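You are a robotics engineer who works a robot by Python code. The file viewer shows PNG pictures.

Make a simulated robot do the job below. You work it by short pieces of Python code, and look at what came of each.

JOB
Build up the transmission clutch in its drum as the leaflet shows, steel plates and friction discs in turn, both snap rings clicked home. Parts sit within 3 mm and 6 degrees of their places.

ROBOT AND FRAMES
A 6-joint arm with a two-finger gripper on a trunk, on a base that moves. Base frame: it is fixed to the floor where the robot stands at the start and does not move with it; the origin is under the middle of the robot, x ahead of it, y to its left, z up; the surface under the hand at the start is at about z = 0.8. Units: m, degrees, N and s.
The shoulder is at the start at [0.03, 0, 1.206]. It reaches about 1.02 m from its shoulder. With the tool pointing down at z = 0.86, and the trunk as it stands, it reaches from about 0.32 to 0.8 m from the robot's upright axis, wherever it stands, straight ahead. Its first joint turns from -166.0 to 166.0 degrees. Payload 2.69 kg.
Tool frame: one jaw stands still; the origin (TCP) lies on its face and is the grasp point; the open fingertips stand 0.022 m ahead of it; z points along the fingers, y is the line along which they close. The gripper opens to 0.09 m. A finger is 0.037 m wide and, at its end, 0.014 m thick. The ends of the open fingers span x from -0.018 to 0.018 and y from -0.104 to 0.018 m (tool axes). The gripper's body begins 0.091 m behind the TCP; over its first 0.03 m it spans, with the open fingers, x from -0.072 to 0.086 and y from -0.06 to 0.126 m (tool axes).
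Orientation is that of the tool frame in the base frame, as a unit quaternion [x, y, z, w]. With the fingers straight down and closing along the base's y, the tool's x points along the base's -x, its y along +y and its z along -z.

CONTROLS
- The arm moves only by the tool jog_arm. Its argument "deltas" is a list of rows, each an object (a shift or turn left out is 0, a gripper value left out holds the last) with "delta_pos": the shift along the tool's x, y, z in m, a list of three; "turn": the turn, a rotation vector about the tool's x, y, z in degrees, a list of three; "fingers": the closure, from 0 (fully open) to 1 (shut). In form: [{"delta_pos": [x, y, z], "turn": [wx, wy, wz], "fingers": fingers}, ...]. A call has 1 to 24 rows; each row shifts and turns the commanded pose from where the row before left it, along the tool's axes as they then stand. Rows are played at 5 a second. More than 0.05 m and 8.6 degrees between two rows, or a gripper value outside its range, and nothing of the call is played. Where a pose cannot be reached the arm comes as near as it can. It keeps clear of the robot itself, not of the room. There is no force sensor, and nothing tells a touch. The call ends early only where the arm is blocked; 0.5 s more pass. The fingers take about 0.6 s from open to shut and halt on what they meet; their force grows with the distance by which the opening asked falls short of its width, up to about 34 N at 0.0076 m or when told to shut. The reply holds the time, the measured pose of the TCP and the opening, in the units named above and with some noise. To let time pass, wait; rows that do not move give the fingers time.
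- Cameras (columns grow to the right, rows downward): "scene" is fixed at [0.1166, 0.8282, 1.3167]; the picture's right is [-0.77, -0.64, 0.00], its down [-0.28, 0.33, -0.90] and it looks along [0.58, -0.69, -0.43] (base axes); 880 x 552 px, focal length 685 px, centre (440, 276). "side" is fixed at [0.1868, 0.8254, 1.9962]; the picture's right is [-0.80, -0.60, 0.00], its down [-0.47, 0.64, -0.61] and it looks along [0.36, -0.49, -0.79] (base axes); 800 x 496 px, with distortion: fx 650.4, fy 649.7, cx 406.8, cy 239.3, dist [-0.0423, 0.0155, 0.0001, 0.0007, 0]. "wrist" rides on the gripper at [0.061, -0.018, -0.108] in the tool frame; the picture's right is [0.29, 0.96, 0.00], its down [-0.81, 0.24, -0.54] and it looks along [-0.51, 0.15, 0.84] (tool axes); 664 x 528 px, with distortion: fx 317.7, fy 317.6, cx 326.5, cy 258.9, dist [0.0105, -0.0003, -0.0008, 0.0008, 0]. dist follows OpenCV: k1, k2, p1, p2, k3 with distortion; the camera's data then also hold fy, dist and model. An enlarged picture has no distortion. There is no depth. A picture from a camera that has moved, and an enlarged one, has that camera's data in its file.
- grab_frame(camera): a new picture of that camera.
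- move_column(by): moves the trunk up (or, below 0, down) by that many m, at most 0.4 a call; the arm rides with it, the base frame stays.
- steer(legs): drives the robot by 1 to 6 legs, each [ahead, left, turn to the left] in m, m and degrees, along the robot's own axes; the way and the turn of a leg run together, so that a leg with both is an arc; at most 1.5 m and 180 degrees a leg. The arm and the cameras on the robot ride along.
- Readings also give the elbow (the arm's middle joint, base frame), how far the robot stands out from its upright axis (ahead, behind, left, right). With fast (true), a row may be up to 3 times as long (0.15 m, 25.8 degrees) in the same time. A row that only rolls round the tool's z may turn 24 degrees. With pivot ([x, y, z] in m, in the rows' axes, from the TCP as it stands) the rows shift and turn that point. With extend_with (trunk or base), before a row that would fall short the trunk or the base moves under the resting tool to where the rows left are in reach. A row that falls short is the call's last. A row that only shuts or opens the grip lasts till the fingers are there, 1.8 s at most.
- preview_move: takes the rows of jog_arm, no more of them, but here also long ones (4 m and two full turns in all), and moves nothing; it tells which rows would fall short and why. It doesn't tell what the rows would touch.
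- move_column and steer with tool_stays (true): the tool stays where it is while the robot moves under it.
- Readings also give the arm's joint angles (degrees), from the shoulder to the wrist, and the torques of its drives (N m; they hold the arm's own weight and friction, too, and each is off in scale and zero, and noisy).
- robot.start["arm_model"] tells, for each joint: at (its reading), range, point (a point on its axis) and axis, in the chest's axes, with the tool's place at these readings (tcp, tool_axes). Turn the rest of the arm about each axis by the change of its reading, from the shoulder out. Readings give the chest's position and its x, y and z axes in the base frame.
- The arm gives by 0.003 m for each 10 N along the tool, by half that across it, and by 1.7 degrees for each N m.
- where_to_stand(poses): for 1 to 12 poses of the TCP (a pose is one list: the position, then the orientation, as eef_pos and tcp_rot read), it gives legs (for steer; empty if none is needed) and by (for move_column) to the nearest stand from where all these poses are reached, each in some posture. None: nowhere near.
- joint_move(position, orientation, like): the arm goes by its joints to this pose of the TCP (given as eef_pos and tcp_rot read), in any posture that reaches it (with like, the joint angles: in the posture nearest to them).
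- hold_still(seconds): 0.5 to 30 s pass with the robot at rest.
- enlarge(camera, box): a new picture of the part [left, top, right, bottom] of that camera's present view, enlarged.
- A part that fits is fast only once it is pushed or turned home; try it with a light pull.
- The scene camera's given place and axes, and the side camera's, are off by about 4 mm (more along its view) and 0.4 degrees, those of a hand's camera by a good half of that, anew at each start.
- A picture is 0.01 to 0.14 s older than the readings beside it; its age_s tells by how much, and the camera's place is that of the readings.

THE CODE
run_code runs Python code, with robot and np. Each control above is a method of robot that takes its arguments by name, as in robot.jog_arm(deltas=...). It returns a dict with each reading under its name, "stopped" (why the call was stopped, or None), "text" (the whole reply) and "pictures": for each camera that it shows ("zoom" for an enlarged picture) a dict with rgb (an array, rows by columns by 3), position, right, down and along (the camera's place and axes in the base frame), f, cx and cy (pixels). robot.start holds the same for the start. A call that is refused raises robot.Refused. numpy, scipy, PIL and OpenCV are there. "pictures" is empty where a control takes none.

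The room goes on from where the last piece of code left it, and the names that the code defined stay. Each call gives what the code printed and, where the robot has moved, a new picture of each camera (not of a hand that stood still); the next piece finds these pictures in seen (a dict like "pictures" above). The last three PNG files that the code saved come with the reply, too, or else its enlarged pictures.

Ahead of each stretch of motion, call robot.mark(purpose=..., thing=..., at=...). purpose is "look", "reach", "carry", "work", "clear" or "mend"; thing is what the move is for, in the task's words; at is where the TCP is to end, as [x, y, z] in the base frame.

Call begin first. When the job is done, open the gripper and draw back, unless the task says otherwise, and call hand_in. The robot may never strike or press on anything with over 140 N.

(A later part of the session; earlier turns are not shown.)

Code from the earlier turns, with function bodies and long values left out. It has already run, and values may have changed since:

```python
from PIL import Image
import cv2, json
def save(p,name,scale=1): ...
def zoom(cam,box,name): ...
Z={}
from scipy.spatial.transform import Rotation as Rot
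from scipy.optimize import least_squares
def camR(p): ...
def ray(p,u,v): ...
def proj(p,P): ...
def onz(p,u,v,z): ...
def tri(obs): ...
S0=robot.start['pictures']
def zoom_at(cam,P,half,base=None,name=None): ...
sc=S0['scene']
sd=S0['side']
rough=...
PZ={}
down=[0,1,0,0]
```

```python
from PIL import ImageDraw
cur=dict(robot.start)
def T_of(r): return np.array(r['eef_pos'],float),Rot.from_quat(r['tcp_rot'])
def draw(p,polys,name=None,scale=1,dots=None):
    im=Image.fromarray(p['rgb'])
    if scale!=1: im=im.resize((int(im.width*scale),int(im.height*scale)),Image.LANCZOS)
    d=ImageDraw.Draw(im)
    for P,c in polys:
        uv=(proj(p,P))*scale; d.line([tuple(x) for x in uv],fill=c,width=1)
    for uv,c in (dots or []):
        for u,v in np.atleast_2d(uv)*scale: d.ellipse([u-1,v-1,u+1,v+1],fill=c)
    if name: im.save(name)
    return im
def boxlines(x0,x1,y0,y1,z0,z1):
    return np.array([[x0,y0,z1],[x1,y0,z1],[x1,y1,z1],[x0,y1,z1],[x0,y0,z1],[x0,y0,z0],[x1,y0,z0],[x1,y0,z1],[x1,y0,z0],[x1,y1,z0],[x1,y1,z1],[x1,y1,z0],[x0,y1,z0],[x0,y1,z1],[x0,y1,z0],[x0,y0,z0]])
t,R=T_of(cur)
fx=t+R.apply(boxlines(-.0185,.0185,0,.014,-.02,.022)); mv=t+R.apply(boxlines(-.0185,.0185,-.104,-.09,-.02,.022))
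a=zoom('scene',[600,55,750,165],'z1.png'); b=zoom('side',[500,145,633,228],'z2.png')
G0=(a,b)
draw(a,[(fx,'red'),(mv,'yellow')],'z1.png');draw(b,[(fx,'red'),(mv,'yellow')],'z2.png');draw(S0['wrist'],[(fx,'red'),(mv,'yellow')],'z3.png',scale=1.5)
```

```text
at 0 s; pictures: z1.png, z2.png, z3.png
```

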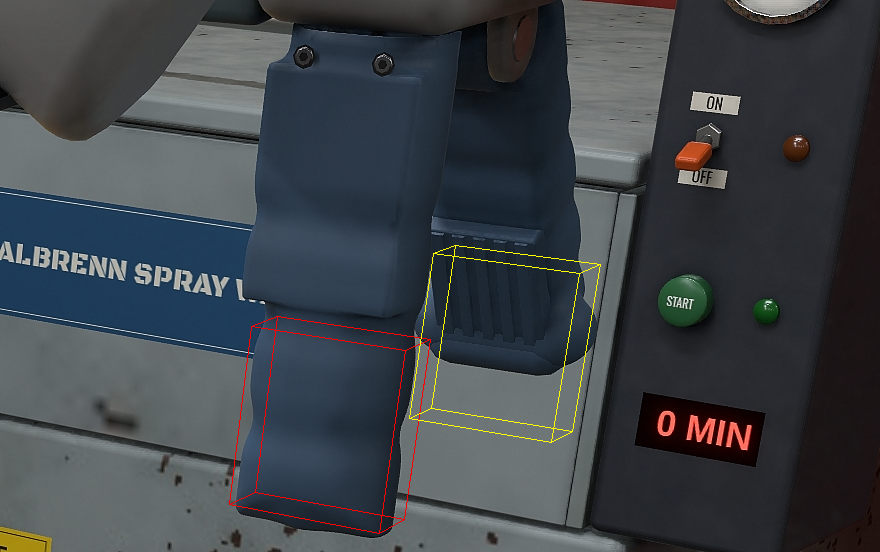

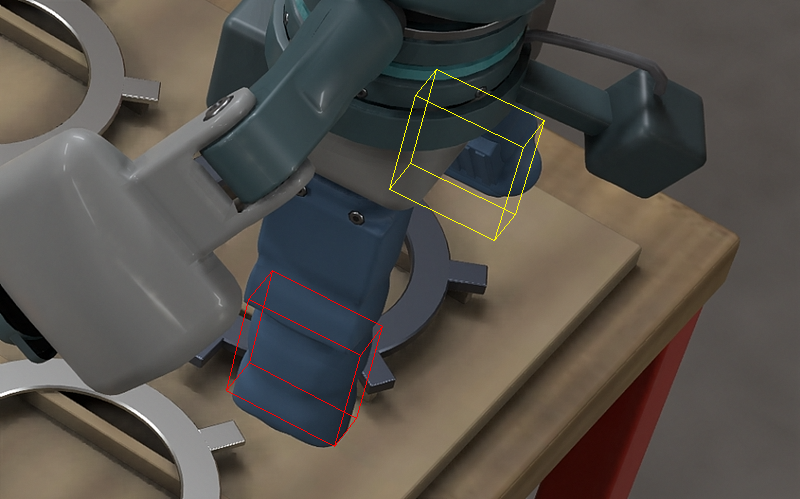

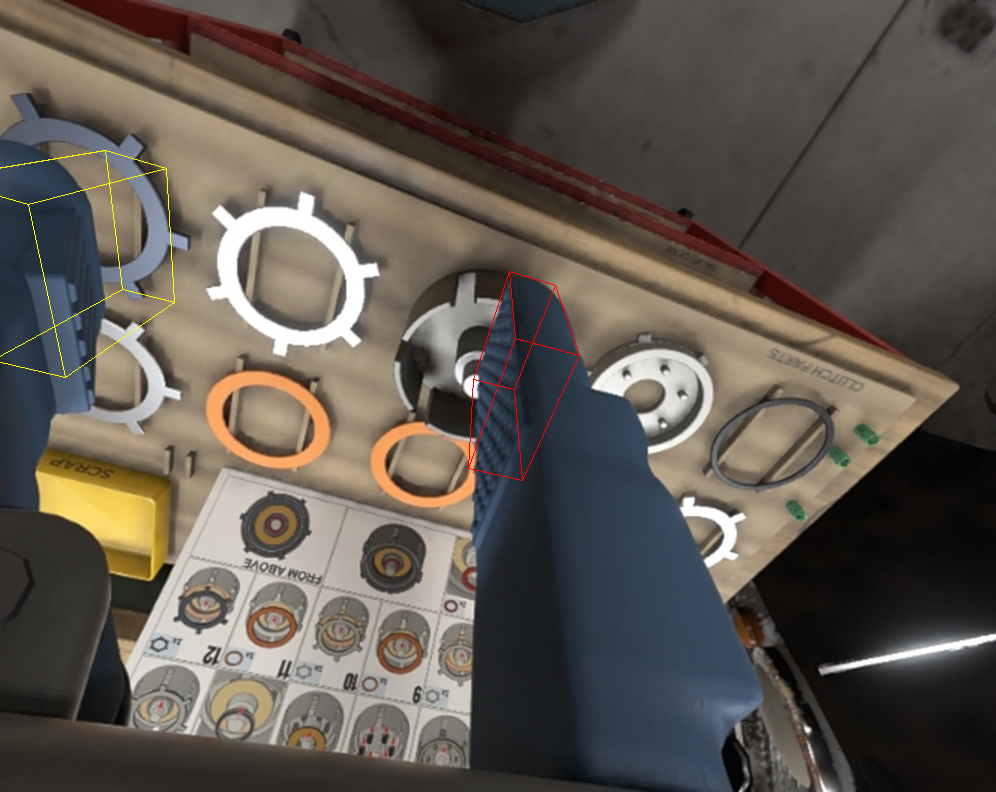

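```python
from scipy.ndimage import map_coordinates, gaussian_filter
CAL={'scene':np.zeros(6),'side':np.zeros(6),'wrist':np.zeros(6)}  # rotvec(rad, cam axes), shift (m, cam axes)
def corr(p,cam,cal=None):
    c=CAL[cam] if cal is None else cal
    M=camR(p); U,_,Vt=np.linalg.svd(M); M=U@Vt
    M2=Rot.from_rotvec(c[:3]).as_matrix()@M
    q=dict(p); q['right'],q['down'],q['along']=M2; q['position']=np.array(p['position'])+M.T@c[3:]
    return q
def smooth(p):
    if '_s' not in p: p['_s']=gaussian_filter(p['rgb'].astype(np.float32),(0.8,0.8,0))
    return p['_s']
def edge_search(p,uv,n,w,mincon=6):
    s=np.arange(-w,w+.01,.25); img=smooth(p)
    tn=np.c_[-n[:,1],n[:,0]]
    val=0
    for o in(-1.,0,1.):
        pts=uv[:,None,:]+s[None,:,None]*n[:,None,:]+o*tn[:,None,:]-0.5
        val=val+np.stack([map_coordinates(img[:,:,c],[pts[...,1],pts[...,0]],order=1,mode='nearest') for c in range(3)],-1)/3
    g=np.linalg.norm(val[:,4:]-val[:,:-4],axis=-1); ss=s[2:-2]
    k=np.argmax(g*np.exp(-0.5*(ss/(1.2*w))**2),1); ok=(g[np.arange(len(k)),k]>mincon)&(k>0)&(k<len(ss)-1)
    H,W=img.shape[:2]; ok&=(uv[:,0]>3)&(uv[:,0]<W-3)&(uv[:,1]>3)&(uv[:,1]<H-3)
    return uv+ss[k][:,None]*n,ok
def circ(c,r,z,th): return np.c_[c[0]+r*np.cos(th),c[1]+r*np.sin(th),np.full(len(th),z)]
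def sil(q,c,prof,th,outer):
    # prof list of (r,z); returns uv, normal(outward), index
    r0,z0=prof[0]; a=proj(q,circ(c,r0,z0,th)); b=proj(q,circ(c,r0,z0,th+1e-3)); tg=b-a; tg/=np.linalg.norm(tg,axis=1)[:,None]
    n=np.c_[tg[:,1],-tg[:,0]]; cc=proj(q,[c[0],c[1],z0]); n*=np.sign(((a-cc)*n).sum(1))[:,None]
    U=np.stack([proj(q,circ(c,r,z,th)) for r,z in prof]); d=(U*n).sum(-1)
    k=d.argmax(0) if outer else d.argmin(0)
    return U[k,np.arange(len(th))],n,k
def washer(Ro,Ri,zt,h,ch=0.0006):
    return [(Ro,zt-ch),(Ro-ch,zt),(Ro,zt-h+ch),(Ro-ch,zt-h)],[(Ri,zt-ch),(Ri+ch,zt),(Ri,zt-h+ch),(Ri+ch,zt-h)]
TH=np.linspace(0,2*np.pi,120,endpoint=False)
def fit_washer(pics,x0,ws=(14,7,4,3),fix=None):
    x=np.array(x0,float)
    for w in ws:
        E=[]
        for p,cam in pics:
            q=corr(p,cam); po,pi_=washer(*x[2:])
            for outer,pr in((True,po),(False,pi_)):
                uv,n,k=sil(q,x[:2],pr,TH,outer); e,ok=edge_search(p,uv,n,w); E.append((q,outer,e,n,ok))
        xp=x.copy()
        def res(y):
            po,pi_=washer(*y[2:]); o=[]
            for q,outer,e,n,ok in E:
                uv,_,_=sil(q,y[:2],po if outer else pi_,TH,outer); o.append(((uv-e)*n).sum(1)[ok])
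            o.append((y-xp)*(50 if fix is None else np.where(fix,1e6,50))); return np.concatenate(o)
        s=least_squares(res,x,loss='cauchy',f_scale=max(w/5,.6),x_scale=1e-3); x=s.x
    return x,np.median(np.abs(s.fun)),E
def show_washer(p,cam,x,name):
    q=corr(p,cam); po,pi_=washer(*x[2:])
    return draw(q,[],name,dots=[(sil(q,x[:2],po,TH,True)[0],'cyan'),(sil(q,x[:2],pi_,TH,False)[0],'cyan')])
init={'fr1':(.059,.044,.813,.003),'fr2':(.059,.044,.813,.003),'fr3':(.059,.044,.813,.003),'st1':(.059,.044,.813,.003),'st2':(.059,.044,.813,.003),'st3':(.059,.044,.813,.003),'press':(.059,.044,.816,.006),'snapB':(.06,.054,.814,.004),'gold':(.042,.019,.813,.003),'snapS':(.026,.019,.814,.004),'red':(.019,.012,.803,.003)}
W1={}
for n,v in init.items():
    for cam in('scene','side'):
        c=rough[n] 
        if n in('red','snapS','gold'):
            src={'red':((183,231),(178,105)),'snapS':((479,115),(260,51)),'gold':((643,234),(328,111))}[n]
            c=onz(Z['left'],*src[0],v[2]) if cam=='scene' else onz(Z['sA'],*src[1],v[2])
        x,m,E=fit_washer([(PZ[n,cam],cam)],[c[0],c[1],*v],ws=(20,14,7,4,3),fix=[0,0,0,0,1,0]); W1[n,cam]=x
        print(n,cam,x,round(m,2))
show_washer(PZ['fr1','scene'],'scene',W1['fr1','scene'],'z1.png');show_washer(PZ['st1','side'],'side',W1['st1','side'],'z2.png');show_washer(PZ['snapS','scene'],'scene',W1['snapS','scene'],'z3.png')
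```

```text
fr1 scene [0.7443 0.2435 0.0617 0.0466 0.813  0.0005] 0.39
fr1 side [0.7442 0.2439 0.062  0.0464 0.813  0.0012] 0.23
fr2 scene [0.735  0.0735 0.0614 0.0466 0.813  0.0004] 0.36
fr2 side [0.7344 0.0742 0.0618 0.0464 0.813  0.0016] 0.24
fr3 scene [ 0.7228 -0.0963  0.0617  0.0465  0.813   0.0006] 0.44
fr3 side [ 0.7212 -0.0953  0.0618  0.0464  0.813   0.0014] 0.25
st1 scene [0.7639 0.4057 0.0617 0.0467 0.813  0.0016] 0.29
st1 side [0.7643 0.4056 0.0614 0.0473 0.813  0.0012] 0.14
st2 scene [ 0.5591 -0.0806  0.0524  0.0452  0.813   0.0037] 0.65
st2 side [ 0.5591 -0.0818  0.061   0.0471  0.813  -0.001 ] 0.28
st3 scene [ 0.7069 -0.2575  0.0611  0.0466  0.813   0.0002] 0.44
st3 side [ 0.7051 -0.2572  0.0609  0.0472  0.813   0.0032] 0.26
press scene [ 0.547  -0.2479  0.0619  0.0467  0.816   0.0062] 0.59
press side [ 0.5453 -0.2501  0.0598  0.0471  0.816   0.0131] 0.69
snapB scene [0.597  0.4228 0.0583 0.0586 0.814  0.001 ] 0.49
snapB side [ 0.6009  0.4215  0.0613  0.0562  0.814  -0.004 ] 0.31
gold scene [0.9001 0.3436 0.0439 0.0209 0.813  0.001 ] 0.27
gold side [0.9008 0.3418 0.0432 0.0217 0.813  0.0012] 0.08
snapS scene [1.0023 0.3329 0.0272 0.0206 0.814  0.0046] 0.26
snapS side [1.0036 0.33   0.0272 0.0208 0.814  0.0048] 0.17
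red scene [1.0255 0.4236 0.0201 0.0133 0.803  0.0009] 0.23
red side [1.0241 0.4211 0.0168 0.0168 0.803  0.0012] 0.46
at 0 s; pictures: z1.png, z2.png, z3.png
```

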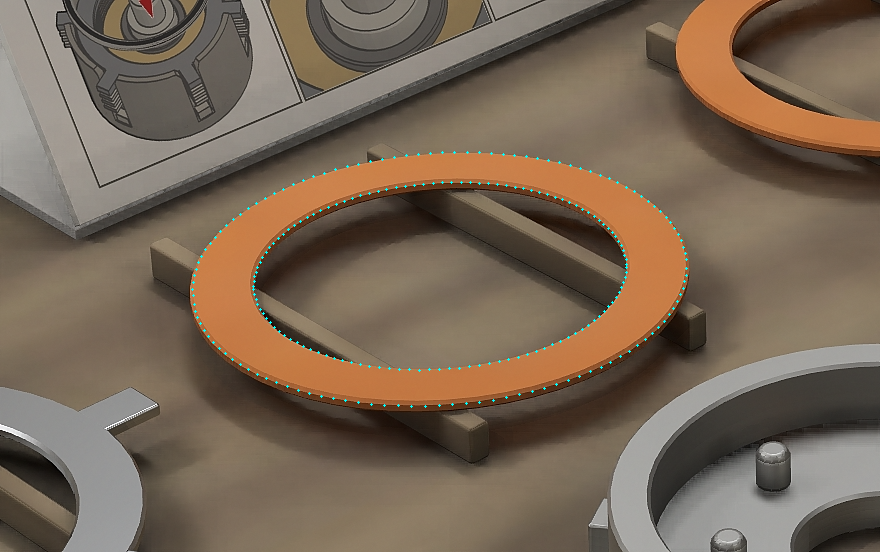

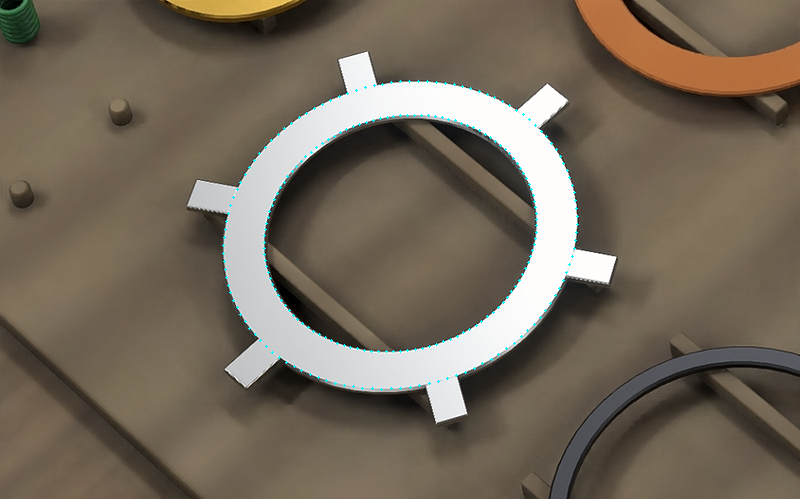

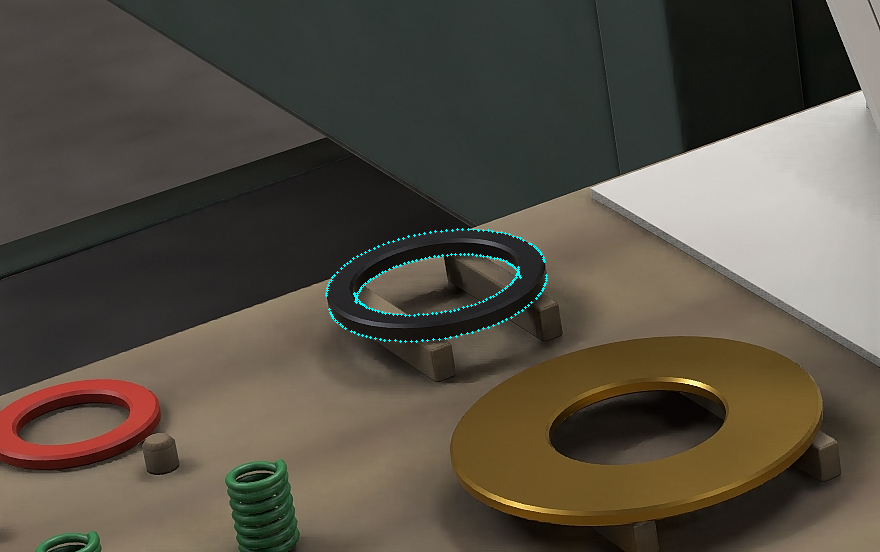

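```python
TT=np.linspace(0,2*np.pi,121)
def rings(c,L,col='cyan'): return [(circ(c,r,z,TT),col) for r,z in L]
dp=Z['drum']; ds=Z['sD']
c=np.array([0.5715,0.0912])
L=[(0.0105,0.8903),(0.012,0.889),(0.012,0.8695),(0.0195,0.8695),(0.0195,0.81),(0.069,0.80),(0.069,0.81),(0.069,0.868),(0.0635,0.868)]
draw(dp,rings(c,L),'z1.png',scale=1.5);draw(ds,rings(c,L),'z2.png',scale=1.5)
c2=np.array([0.5873,0.259])
L=[(0.0615,0.829),(0.053,0.829),(0.0615,0.81),(0.0615,0.80),(0.021,0.81),(0.021,0.80)]
draw(Z['piston'],rings(c2,L),'z3.png',scale=1.5)
```

```text
at 0 s; pictures: z1.png, z2.png, z3.png
```

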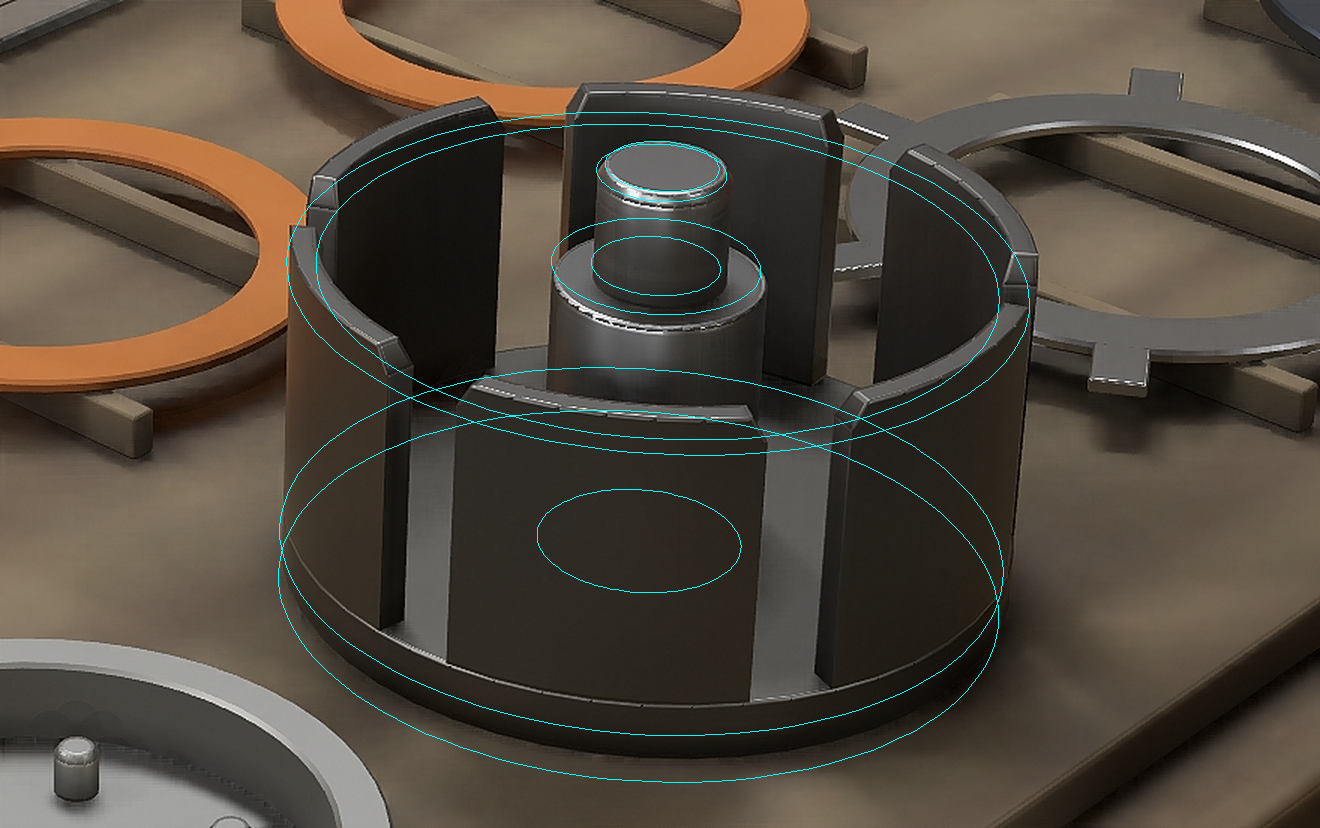

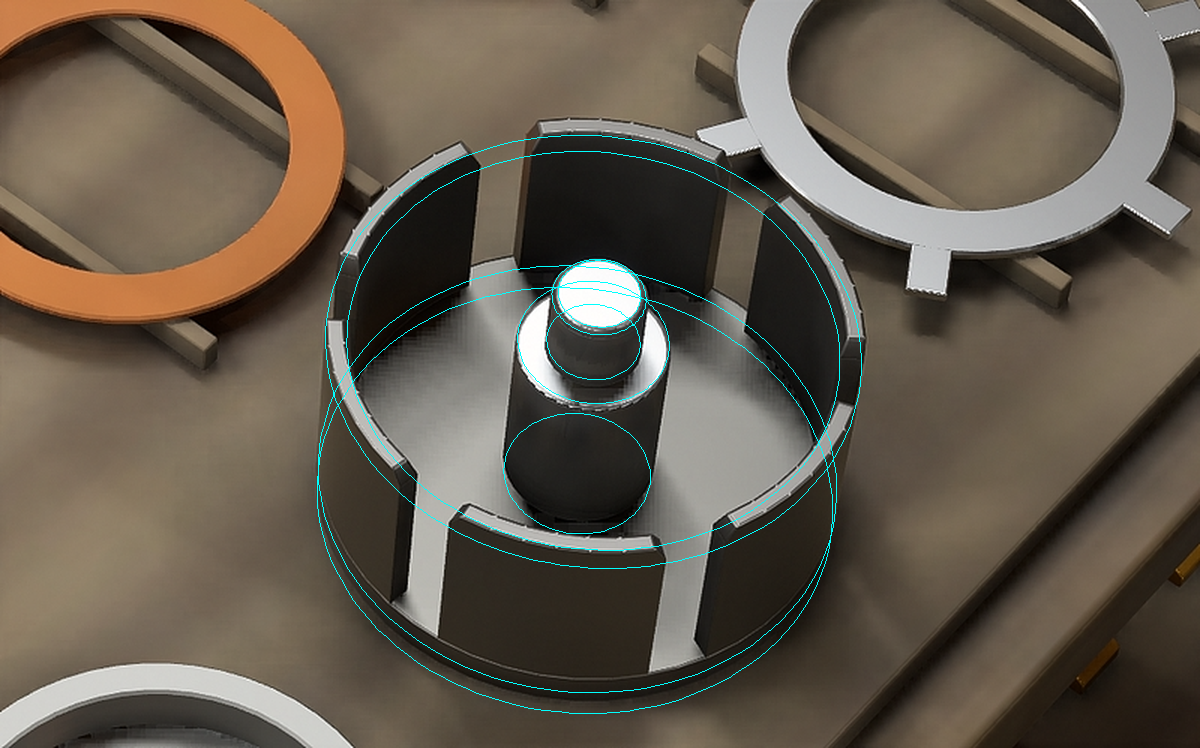

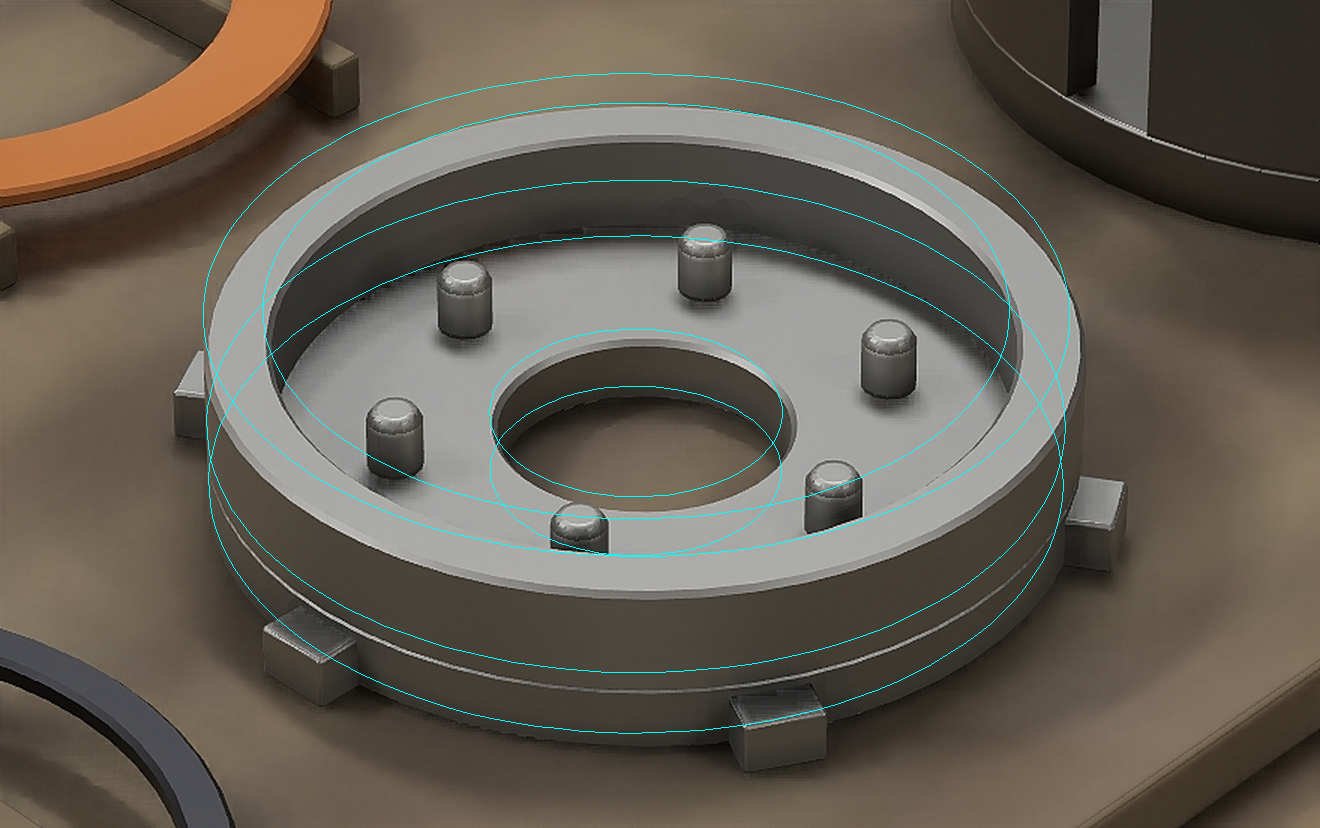

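```python
def rect(q,c,z,half,ppm=4000):
    n=int(2*half*ppm); g=(np.arange(n)+.5)/ppm-half
    X=c[0]-g[:,None]+0*g[None,:]; Y=c[1]-g[None,:]+0*g[:,None]   # up=+x, left=+y
    uv=proj(q,np.c_[X.ravel(),Y.ravel(),np.full(X.size,z)]).astype(np.float32)-.5
    return cv2.remap(q['rgb'],uv[:,0].reshape(n,n),uv[:,1].reshape(n,n),cv2.INTER_CUBIC)
a=zoom('side',[330,250,800,496],'z1.png')
b=zoom('scene',[380,260,880,552],'z2.png')
TB=(a,b)
im=np.hstack([rect(PZ['st2',c],W1['st2','side'],0.813,0.09,2500) for c in('scene','side','wrist')])
im2=np.hstack([rect(PZ['piston',c],rough['piston'],0.823,0.09,2500) for c in('scene','side','wrist')])
save(np.vstack([im,im2]),'z3.png')
```

```text
at 0 s; pictures: z1.png, z2.png, z3.png
```

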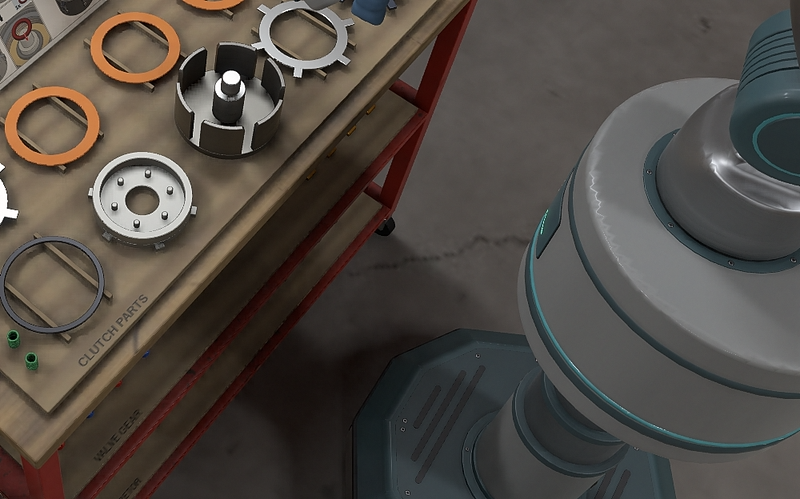

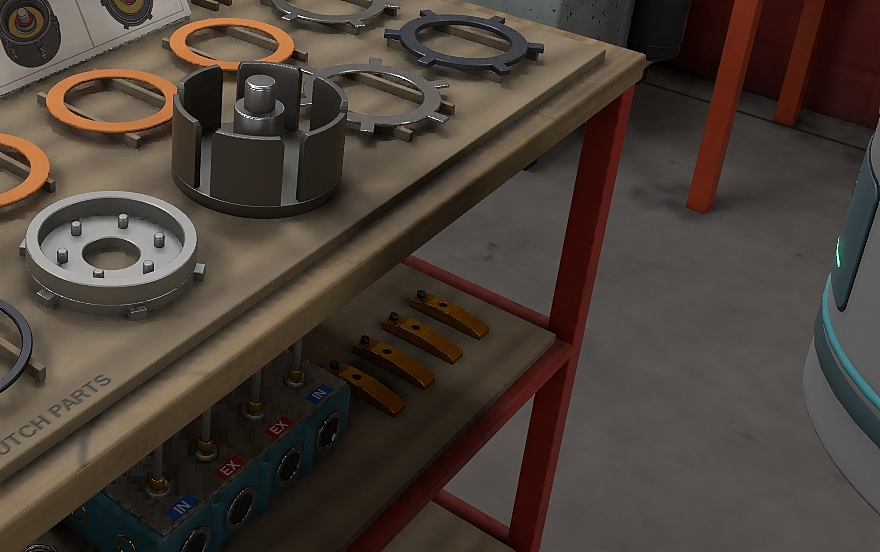

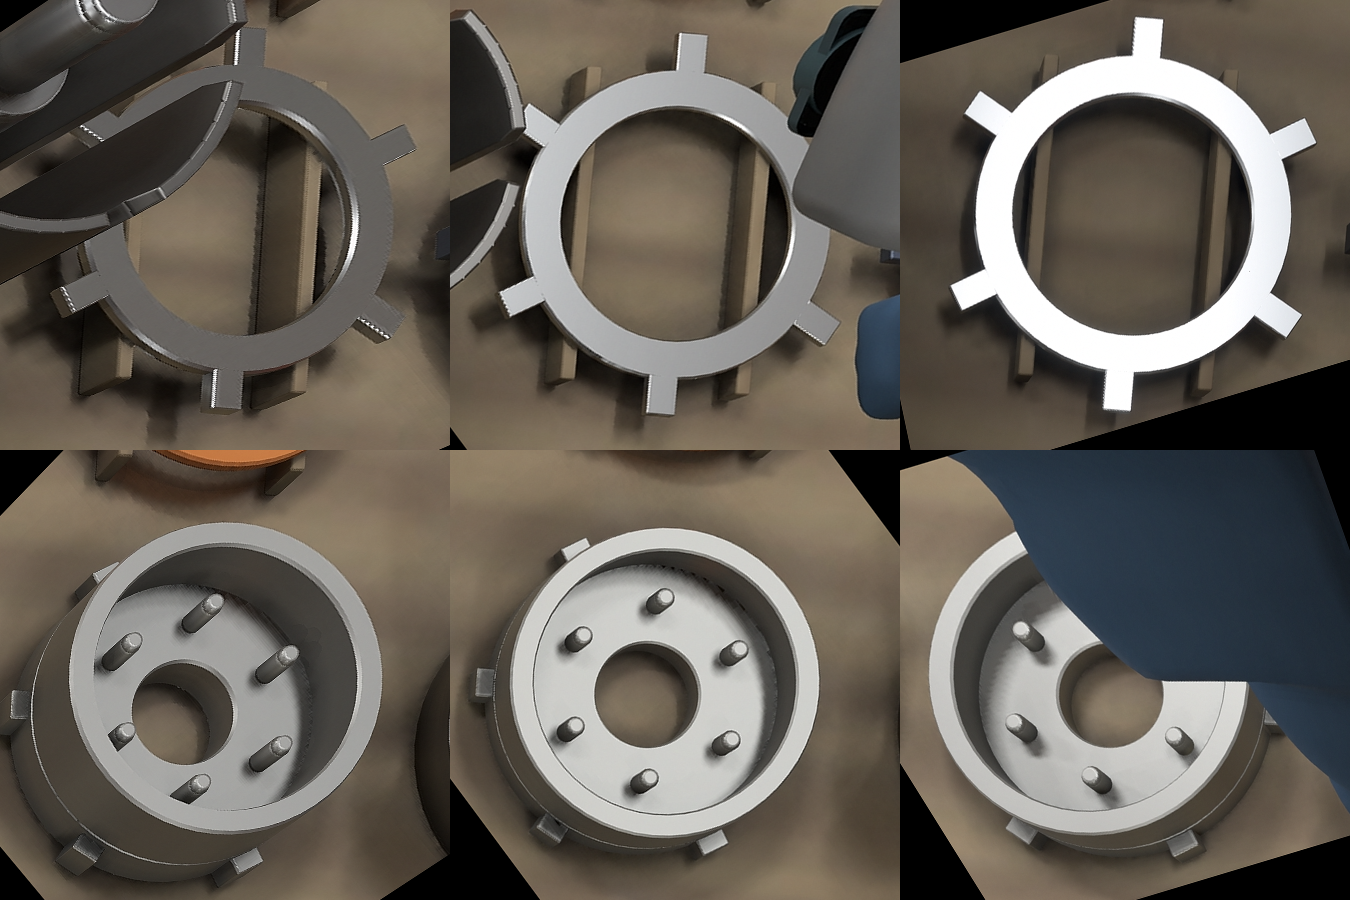

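```python
def chan(p,k):
    key='_c'+k
    if key not in p:
        a=gaussian_filter(p['rgb'].astype(np.float32),(0.7,0.7,0)); r_,g_,b_=a[...,0],a[...,1],a[...,2]; s=r_+g_+b_+30
        p[key]={'or':lambda:(r_-b_)/s*500,'gray':lambda:-(r_-b_)/s*500,'lum':lambda:(s-30)/3,'dark':lambda:-(s-30)/3,'grn':lambda:(g_-r_)/s*500,'red':lambda:(r_-g_)/s*500,'blue':lambda:(b_-r_)/s*500}[k]()
    return p[key]
def esearch(p,k,uv,n,w,mincon=4,sign=-1):
    # edge where channel k falls (sign=-1) along n
    s=np.arange(-w-.75,w+.76,.25); img=chan(p,k); tn=np.c_[-n[:,1],n[:,0]]; val=0
    for o in(-1.5,-.5,.5,1.5):
        pts=uv[:,None,:]+s[None,:,None]*n[:,None,:]+o*tn[:,None,:]-0.5
        val=val+map_coordinates(img,[pts[...,1],pts[...,0]],order=1,mode='nearest')/4
    g=(val[:,6:]-val[:,:-6]); g=np.abs(g) if sign==0 else g*sign; ss=s[3:-3]
    kk=np.argmax(g*np.exp(-0.5*(ss/(1.3*w))**2),1); i=np.arange(len(kk)); ok=(g[i,kk]>mincon)&(kk>0)&(kk<len(ss)-1)
    H,W=img.shape[:2]; ok&=(uv[:,0]>3)&(uv[:,0]<W-3)&(uv[:,1]>3)&(uv[:,1]<H-3)
    return uv+ss[kk][:,None]*n,ok
V={};PRI={}
def par(n,v,s=None,m=None):
    V[n]=np.atleast_1d(np.array(v,float)).copy()
    if s is not None: PRI[n]=(V[n].copy() if m is None else np.atleast_1d(np.array(m,float)),np.atleast_1d(np.array(s,float)))
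d2r=np.pi/180
par('scene',np.zeros(6),[.4*d2r]*3+[.004,.004,.006]);par('side',np.zeros(6),[.4*d2r]*3+[.004,.004,.006]);par('wrist',np.zeros(6),[.24*d2r]*3+[.0024,.0024,.0035])
def camq(p,cam,V):
    q=corr(p,cam,V[cam])
    pk=p.get('pk')
    if pk is not None and pk in V: q=corr(q,cam,V[pk])
    return q
class F:
    # gen(V,t)-> (K,N,3) candidates; side=+1 material lies to the left of travel (ccw outer), silhouette picks the farthest out
    def __init__(s,p,cam,gen,t,k,out,sign=-1,mincon=4,wt=1,tag=''): s.__dict__.update(locals()); s.e=None
    def assoc(s,V,w):
        q=camq(s.p,s.cam,V); G=s.gen(V,s.t); G2=s.gen(V,s.t+1e-4)
        U=np.stack([proj(q,g) for g in G]); tg=proj(q,G2[0])-U[0]; tg/=np.linalg.norm(tg,axis=1)[:,None]
        n=np.c_[-tg[:,1],tg[:,0]]*s.out
        s.kk=(U*n).sum(-1).argmax(0); s.i=np.arange(len(s.t)); uv=U[s.kk,s.i]; s.n=n; s.uv=uv
        s.e,s.ok=esearch(s.p,s.k,uv,n,w,s.mincon,s.sign)
    def res(s,V,q=None):
        q=camq(s.p,s.cam,V) if q is None else q
        uv=proj(q,s.gen(V,s.t)[s.kk,s.i]); return (((uv-s.e)*s.n).sum(1)*s.wt)[s.ok]
class Spy(dict):
    def __getitem__(s,k): s.used.add(k); return dict.__getitem__(s,k)
def solve(fs,free,V,ws,fs_=None,verbose=False,iters=4):
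    free=list(free); off={};o=0
    for n in free: off[n]=o;o+=len(V[n])
    for w in ws:
        for f in fs: f.assoc(V,w)
        deps=[]
        for f in fs:
            sp=Spy(V); sp.used=set(); f.res(sp); deps.append([n for n in free if n in sp.used])
        sc_=max(w/4,.5)
        for it in range(iters):
            H=np.zeros((o,o));g=np.zeros(o)
            for f,dp_ in zip(fs,deps):
                r0=f.res(V)
                if len(r0)==0 or not dp_: continue
                idx=[];J=[]
                for n in dp_:
                    for j in range(len(V[n])):
                        V[n][j]+=1e-6; J.append((f.res(V)-r0)/1e-6); V[n][j]-=1e-6; idx.append(off[n]+j)
                J=np.array(J).T; wgt=1/(1+(r0/f.wt/sc_)**2)**2*getattr(f,'W',0.1)
                H[np.ix_(idx,idx)]+=J.T@(J*wgt[:,None]); g[idx]+=J.T@(r0*wgt)
            for n in free:
                sl=slice(off[n],off[n]+len(V[n]))
                if n in PRI:
                    m,s_=PRI[n]; iv=np.ones(len(V[n]))/s_**2; H[sl,sl]+=np.diag(iv); g[sl]+=iv*(V[n]-m)
                else: H[sl,sl]+=np.eye(len(V[n]))*1e2
            dx=-np.linalg.solve(H,g)
            for n in free: V[n]+=dx[off[n]:off[n]+len(V[n])]
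    C=np.sqrt(np.diag(np.linalg.inv(H)))
    return {n:C[off[n]:off[n]+len(V[n])] for n in free}
def report(fs,V):
    for f in fs:
        r=f.res(V)/f.wt; print(f.tag,f.cam,len(r),'/',len(f.t),'med %.2f mad %.2f'%(np.median(r),np.median(np.abs(r))) if len(r) else '')
def showf(fs,p,name,scale=1):
    dots=[]
    for f in fs:
        if f.p is p: f.assoc(V,3); dots+=[(f.uv,'cyan')]
    return draw(p,[],name,scale,dots)
def wgen(obj,dim,zb,outer,ch=0.0007):
    def gen(V,t):
        c=V[obj]; Ro,Ri,h=V[dim]; z=V[zb][0]
        po,pi_=washer(Ro,Ri,z+h,h,ch); return np.stack([circ(c,r,zz,t) for r,zz in (po if outer else pi_)])
    return gen
par('zr',.812);par('z0',.802)
par('dfr',[.0617,.0465,.003]);par('dsnapB',[.062,.056,.004]);par('dsnapS',[.0272,.0206,.004]);par('dred',[.020,.0133,.0035]);par('dgold',[.044,.0207,.003]);par('dpress',[.0617,.0465,.006])
kind={'fr1':('dfr','zr','or'),'fr2':('dfr','zr','or'),'fr3':('dfr','zr','or'),'snapB':('dsnapB','zr','gray'),'snapS':('dsnapS','zr','gray'),'red':('dred','z0','red'),'gold':('dgold','zr','or'),'press':('dpress','zr','gray')}
FS=[]
for n,(dim,zb,k) in kind.items():
    par(n,W1[n,'scene'][:2])
    for cam in('scene','side','wrist'):
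        if (n,cam) not in PZ or (n,cam)==('press','side'): continue
        fs=[F(PZ[n,cam],cam,wgen(n,dim,zb,o),TH,k,1 if o else -1,tag=n+('o' if o else 'i')) for o in(True,False)]
        V[n][:]=W1[n,'scene'][:2]+(np.array([0.005,0]) if cam=='wrist' else 0)
        solve(fs,[n],V,(25,14,8,4,3)); print(n,cam,V[n],[ (int(f.ok.sum()),round(float(np.median(np.abs(f.res(V)))),2)) for f in fs]); FS+=fs
        if (n,cam) in(('snapB','scene'),('press','wrist'),('fr2','wrist')): showf(fs,PZ[n,cam],'z_%s.png'%n)
```

```text
fr1 scene [0.7425 0.2456] [(120, 0.5), (120, 1.32)]
fr1 side [0.744  0.2449] [(110, 0.67), (92, 0.7)]
fr2 scene [0.7335 0.0763] [(104, 0.32), (104, 1.18)]
fr2 side [0.734  0.0755] [(113, 0.58), (93, 0.85)]
fr2 wrist [0.7407 0.0773] [(39, 1.01), (67, 1.03)]
fr3 scene [ 0.7212 -0.0928] [(101, 0.36), (99, 1.4)]
fr3 side [ 0.721  -0.0938] [(116, 0.58), (100, 1.35)]
fr3 wrist [ 0.7275 -0.0965] [(36, 2.11), (78, 0.51)]
snapB scene [0.6009 0.4193] [(116, 0.74), (104, 0.51)]
snapB side [0.6021 0.4204] [(120, 0.71), (120, 0.21)]
snapB wrist [0.6032 0.4239] [(38, 1.09), (11, 1.33)]
snapS scene [0.9988 0.3351] [(109, 0.67), (119, 0.4)]
snapS side [1.0017 0.331 ] [(97, 0.82), (108, 0.62)]
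red scene [1.0212 0.4255] [(120, 0.26), (119, 0.76)]
red side [1.026  0.4209] [(120, 0.26), (120, 0.01)]
gold scene [0.8963 0.346 ] [(120, 0.51), (113, 1.34)]
gold side [0.8993 0.3428] [(120, 0.28), (120, 0.38)]
press scene [ 0.5454 -0.2437] [(96, 1.26), (117, 0.44)]
press wrist [ 0.5482 -0.2478] [(35, 1.58), (36, 0.49)]
at 0 s; pictures: z_fr2.png, z_snapB.png, z_press.png
```

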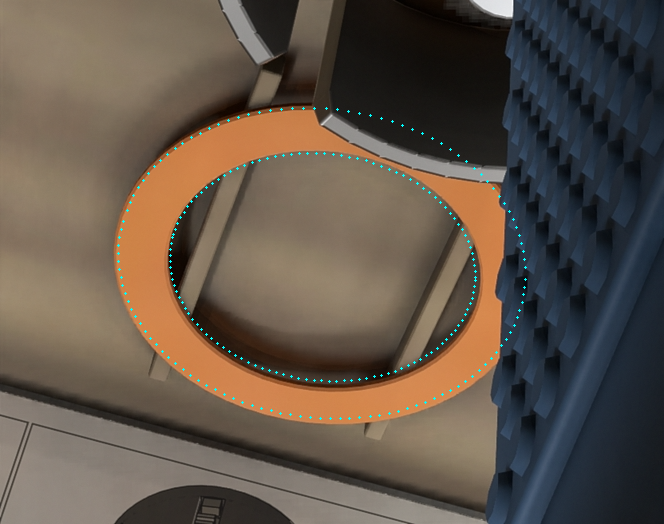

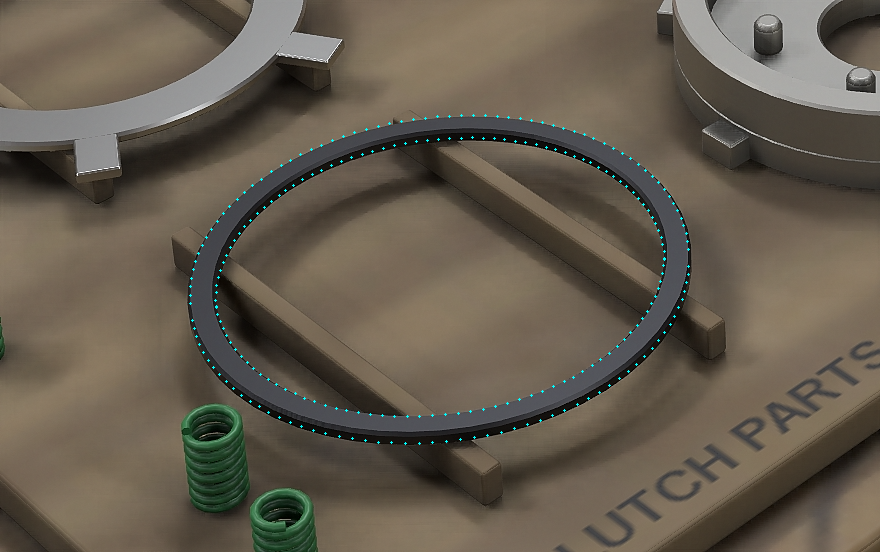

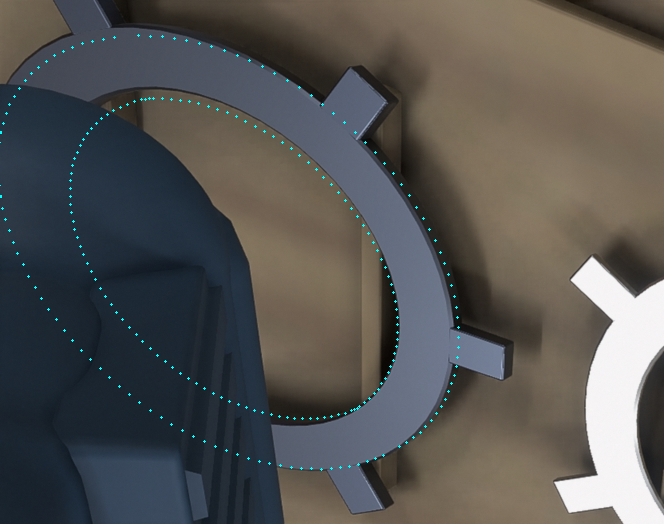

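```python
def topgen(obj,dim,zb,which):
    def gen(V,t):
        c=V[obj]; D=V[dim]; return circ(c,D[which],V[zb][0]+D[2],t)[None]
    return gen
def tabgen(obj,dim,zb,dt,edge):
    # t = k + s ; tab k, s in 0..1 along the edge; ccw outline
    def gen(V,t):
        c=V[obj]; D=V[dim]; Rt,hw=V[dt]; k=np.floor(t); s=t-k; a=c[2]+k*np.pi/3
        if edge==0: r=D[0]+(Rt-D[0])*s; w=-hw+0*s
        elif edge==1: r=Rt+0*s; w=-hw+2*hw*s
        else: r=Rt-(Rt-D[0])*s; w=hw+0*s
        return np.c_[c[0]+r*np.cos(a)-w*np.sin(a),c[1]+r*np.sin(a)+w*np.cos(a),np.full(len(t),V[zb][0]+D[2])][None]
    return gen
TTAB=(np.arange(6)[:,None]+np.array([.25,.42,.58,.75])[None]).ravel()
def tab_angle(p,cam,c,z,r=0.070,k='gray'):
    q=camq(p,cam,V); a=np.arange(0,360,.5)*d2r; v=0
    for rr in (r-.003,r,r+.003):
        uv=proj(q,circ(c,rr,z,a)); v=v+map_coordinates(chan(p,k),[uv[:,1]-.5,uv[:,0]-.5],order=1,mode='nearest')
    m=np.median(v.reshape(6,120),0); m=np.convolve(np.r_[m[-8:],m,m[:8]],np.ones(17),'valid'); return a[np.argmax(m)]
par('dst',[.061,.0472,.003]);par('dtab',[.077,.0055])
for n in('st1','st2','st3'):
    c=W1[n,'side'][:2]; a=tab_angle(PZ[n,'side'],'side',c,.8135); par(n,[c[0],c[1],a]); print(n,a/d2r)
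    for cam in('side','wrist','scene'):
        if (n,cam) in(('st1','wrist'),('st2','scene'),('st3','scene')): continue
        k='lum'
        fs=[F(PZ[n,cam],cam,topgen(n,'dst','zr',0),TH,k,1,mincon=10,tag=n+'o'),F(PZ[n,cam],cam,topgen(n,'dst','zr',1),TH,k,-1,mincon=10,tag=n+'i')]+[F(PZ[n,cam],cam,tabgen(n,'dst','zr','dtab',e),TTAB,k,1,mincon=10,tag=n+'t%d'%e) for e in range(3)]
        if cam=='scene': fs=fs[2:]
        FS+=fs
V['zr'][:]=.815;V['z0'][:]=.805
objs=list(kind)+['st1','st2','st3']
dims=['dfr','dsnapB','dsnapS','dred','dgold','dpress','dst','dtab']
for d_ in dims: PRI[d_]=(V[d_].copy(),np.array(.003))
PRI['dst']=(V['dst'].copy(),np.array([.003,.003,.0003]))
solve(FS,objs+['zr','z0'],V,(30,20,14))
sg=solve(FS,objs+['zr','z0','scene','side','wrist'],V,(20,14,8))
sg=solve(FS,objs+dims+['zr','z0','scene','side','wrist'],V,(8,5,3,3))
for n in V: print(n,V[n],sg.get(n))
report(FS,V)
showf(FS,PZ['st2','wrist'],'z1.png');showf(FS,PZ['press','wrist'],'z2.png');showf(FS,PZ['fr3','scene'],'z3.png')
```

```text
st1 25.0
st2 55.0
st3 25.5
scene [-0.007  -0.0023 -0.0039  0.0006 -0.0006  0.0004] [0.0006 0.0024 0.0013 0.0024 0.0024 0.0033]
side [-0.0023 -0.0019  0.0058  0.0003 -0.0003 -0.0024] [0.0011 0.0019 0.0023 0.0025 0.0023 0.0046]
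wrist [-0.0024  0.0001 -0.0007  0.0001 -0.      0.0013] [0.0014 0.0016 0.0023 0.0022 0.002  0.0026]
zr [0.8232] [0.0032]
z0 [0.8131] [0.0033]
dfr [0.0619 0.0457 0.0029] [0.0003 0.0002 0.0001]
dsnapB [0.0614 0.0556 0.0039] [0.0003 0.0003 0.0002]
dsnapS [0.0264 0.021  0.0045] [0.0002 0.0002 0.0003]
dred [0.02   0.0131 0.0037] [0.0001 0.0001 0.0002]
dgold [0.0437 0.0203 0.0037] [0.0002 0.0002 0.0002]
dpress [0.0615 0.0462 0.0054] [0.0003 0.0003 0.0002]
fr1 [0.7377 0.2455] [0.0028 0.0024]
fr2 [0.7287 0.0768] [0.0029 0.0025]
fr3 [ 0.7167 -0.0922] [0.0031 0.0028]
snapB [0.5965 0.4198] [0.0024 0.0023]
snapS [0.9936 0.3325] [0.0037 0.0028]
red [1.0167 0.422 ] [0.0038 0.003 ]
gold [0.891  0.3442] [0.0033 0.0026]
press [ 0.5412 -0.2402] [0.0029 0.0031]
dst [0.0608 0.0468 0.0029] [0.0003 0.0002 0.0002]
dtab [0.0756 0.0053] [0.0004 0.0001]
st1 [0.7562 0.4066 0.4402] [0.0029 0.0025 0.0034]
st2 [ 0.5562 -0.0807  0.964 ] [0.0027 0.0026 0.0034]
st3 [ 0.7012 -0.2531  0.4408] [0.0032 0.0033 0.0042]
fr1o scene 120 / 120 med 0.23 mad 0.25
fr1i scene 120 / 120 med 0.24 mad 0.47
fr1o side 120 / 120 med -0.00 mad 0.25
fr1i side 120 / 120 med -0.49 mad 0.50
fr2o scene 103 / 120 med -0.00 mad 0.24
fr2i scene 120 / 120 med 0.24 mad 0.48
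fr2o side 120 / 120 med -0.03 mad 0.26
fr2i side 120 / 120 med -0.47 mad 0.48
fr2o wrist 89 / 120 med -0.01 mad 0.30
fr2i wrist 120 / 120 med 0.27 mad 0.71
fr3o scene 102 / 120 med -0.23 mad 0.27
fr3i scene 114 / 120 med -0.02 mad 0.25
fr3o side 120 / 120 med -0.26 mad 0.26
fr3i side 120 / 120 med -0.49 mad 0.50
fr3o wrist 120 / 120 med 0.21 mad 0.50
fr3i wrist 120 / 120 med 0.22 mad 0.29
snapBo scene 114 / 120 med 0.03 mad 0.28
snapBi scene 109 / 120 med -0.04 mad 0.28
snapBo side 120 / 120 med 0.02 mad 0.21
snapBi side 120 / 120 med 0.11 mad 0.22
snapBo wrist 118 / 120 med 0.41 mad 0.63
snapBi wrist 105 / 120 med 0.42 mad 0.58
snapSo scene 110 / 120 med -0.45 mad 0.45
snapSi scene 117 / 120 med -0.02 mad 0.25
snapSo side 120 / 120 med 0.32 mad 0.44
snapSi side 120 / 120 med 0.21 mad 0.28
redo scene 120 / 120 med -0.00 mad 0.00
redi scene 118 / 120 med -0.00 mad 0.01
redo side 120 / 120 med -0.00 mad 0.01
redi side 120 / 120 med 0.01 mad 0.25
goldo scene 120 / 120 med 0.24 mad 0.45
goldi scene 120 / 120 med 0.13 mad 0.51
goldo side 120 / 120 med -0.25 mad 0.45
goldi side 120 / 120 med -0.01 mad 0.28
presso scene 99 / 120 med 0.04 mad 0.26
pressi scene 116 / 120 med 0.01 mad 0.24
presso wrist 52 / 120 med -0.30 mad 0.97
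pressi wrist 67 / 120 med -0.00 mad 0.25
st1o side 96 / 120 med 0.00 mad 0.02
st1i side 113 / 120 med 0.01 mad 0.01
st1t0 side 24 / 24 med 0.03 mad 0.28
st1t1 side 24 / 24 med 0.01 mad 0.02
st1t2 side 24 / 24 med -0.04 mad 0.14
st1t0 scene 20 / 24 med -0.23 mad 0.38
st1t1 scene 23 / 24 med -0.47 mad 0.72
st1t2 scene 24 / 24 med -0.06 mad 0.41
st2o side 96 / 120 med -0.00 mad 0.01
st2i side 120 / 120 med 0.00 mad 0.24
st2t0 side 20 / 24 med -0.39 mad 0.50
st2t1 side 18 / 24 med 0.02 mad 0.28
st2t2 side 19 / 24 med -0.22 mad 0.28
st2o wrist 104 / 120 med -0.00 mad 0.24
st2i wrist 111 / 120 med -0.00 mad 0.01
st2t0 wrist 24 / 24 med -0.02 mad 0.23
st2t1 wrist 24 / 24 med 0.03 mad 0.23
st2t2 wrist 24 / 24 med 0.03 mad 0.25
st3o side 74 / 120 med 0.02 mad 0.26
st3i side 120 / 120 med -0.23 mad 0.23
st3t0 side 16 / 24 med 0.02 mad 0.25
st3t1 side 12 / 24 med 0.01 mad 0.28
st3t2 side 19 / 24 med -0.04 mad 0.73
st3o wrist 45 / 120 med 0.01 mad 0.03
st3i wrist 58 / 120 med 0.02 mad 0.03
st3t0 wrist 12 / 24 med 0.05 mad 0.33
st3t1 wrist 12 / 24 med -1.38 mad 1.38
st3t2 wrist 12 / 24 med -1.05 mad 1.05
at 0 s; pictures: z1.png, z2.png, z3.png
```

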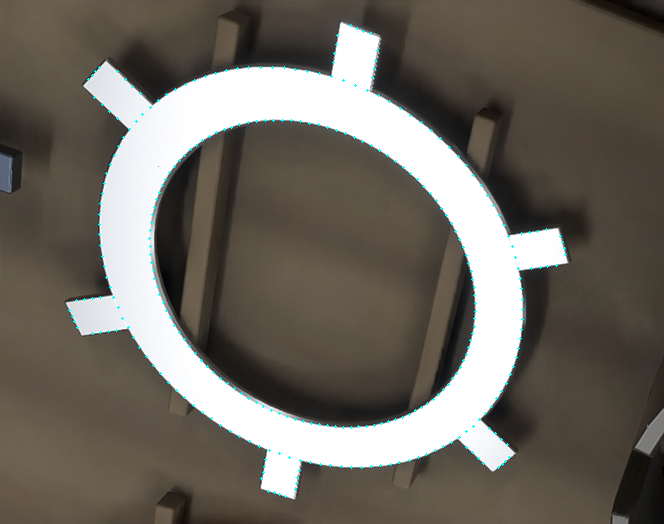

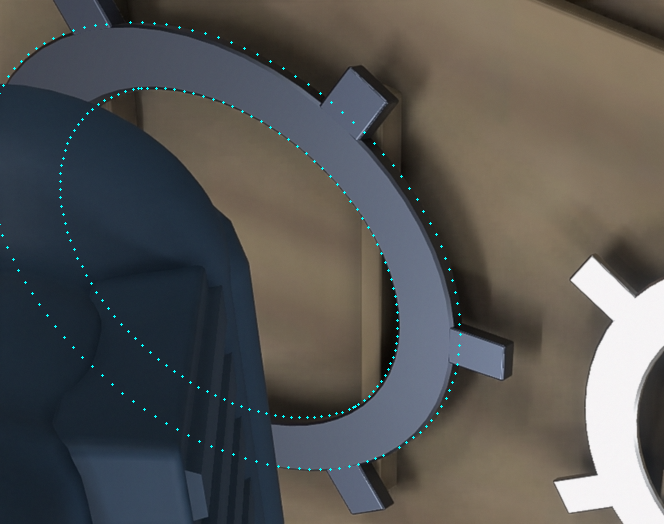

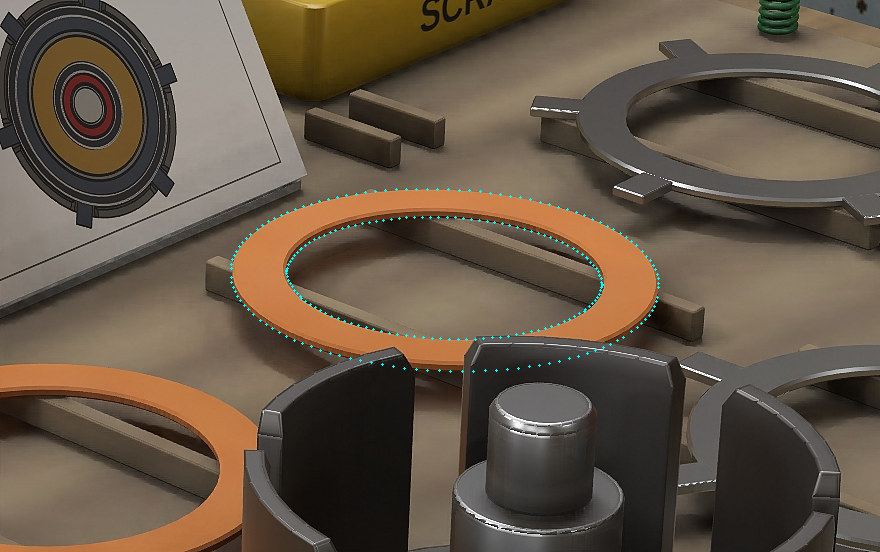

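```python
def Q(p,cam): return camq(p,cam,V)
print('hub top',tri([(Q(Z['drum'],'scene'),443,111),(Q(Z['sD'],'side'),399,196)]))
print('piston',tri([(Q(Z['piston'],'scene'),430,228),(Q(PZ['piston','side'],'side'),400,260)]))
def cgen(obj,rz,dr=0,dz=0):
    def gen(V,t):
        c=V[obj]; r,z=V[rz]; return circ(c,r+dr,V['z0'][0]+z+dz,t)[None]
    return gen
def cgen2(obj,rz,i,dr=0,dz=0):
    def gen(V,t):
        c=V[obj]; D=V[rz]; return circ(c,D[i]+dr,V['z0'][0]+D[-1]+dz,t)[None]
    return gen
X,_=tri([(Q(Z['drum'],'scene'),443,111),(Q(Z['sD'],'side'),399,196)])
par('drum',[X[0],X[1],0]); z0=V['z0'][0]
L=[(0.0105,X[2]),(0.0125,X[2]-.002),(0.0125,z0+.062),(0.0195,z0+.062),(0.0195,z0+.01),(0.069,z0),(0.069,z0+.01),(0.069,z0+.07),(0.0635,z0+.07)]
draw(Q(dp,'scene'),rings(X,L),'z1.png',scale=1.5);draw(Q(ds,'side'),rings(X,L),'z2.png',scale=1.5);draw(Q(PZ['drum','wrist'],'wrist'),rings(X,L),'z3.png',scale=1.5)
```

```text
hub top (array([0.569 , 0.0903, 0.8983]), [0.16, 0.16])
piston (array([0.5783, 0.2648, 0.8368]), [0.09, 0.09])
at 0 s; pictures: z1.png, z2.png, z3.png
```

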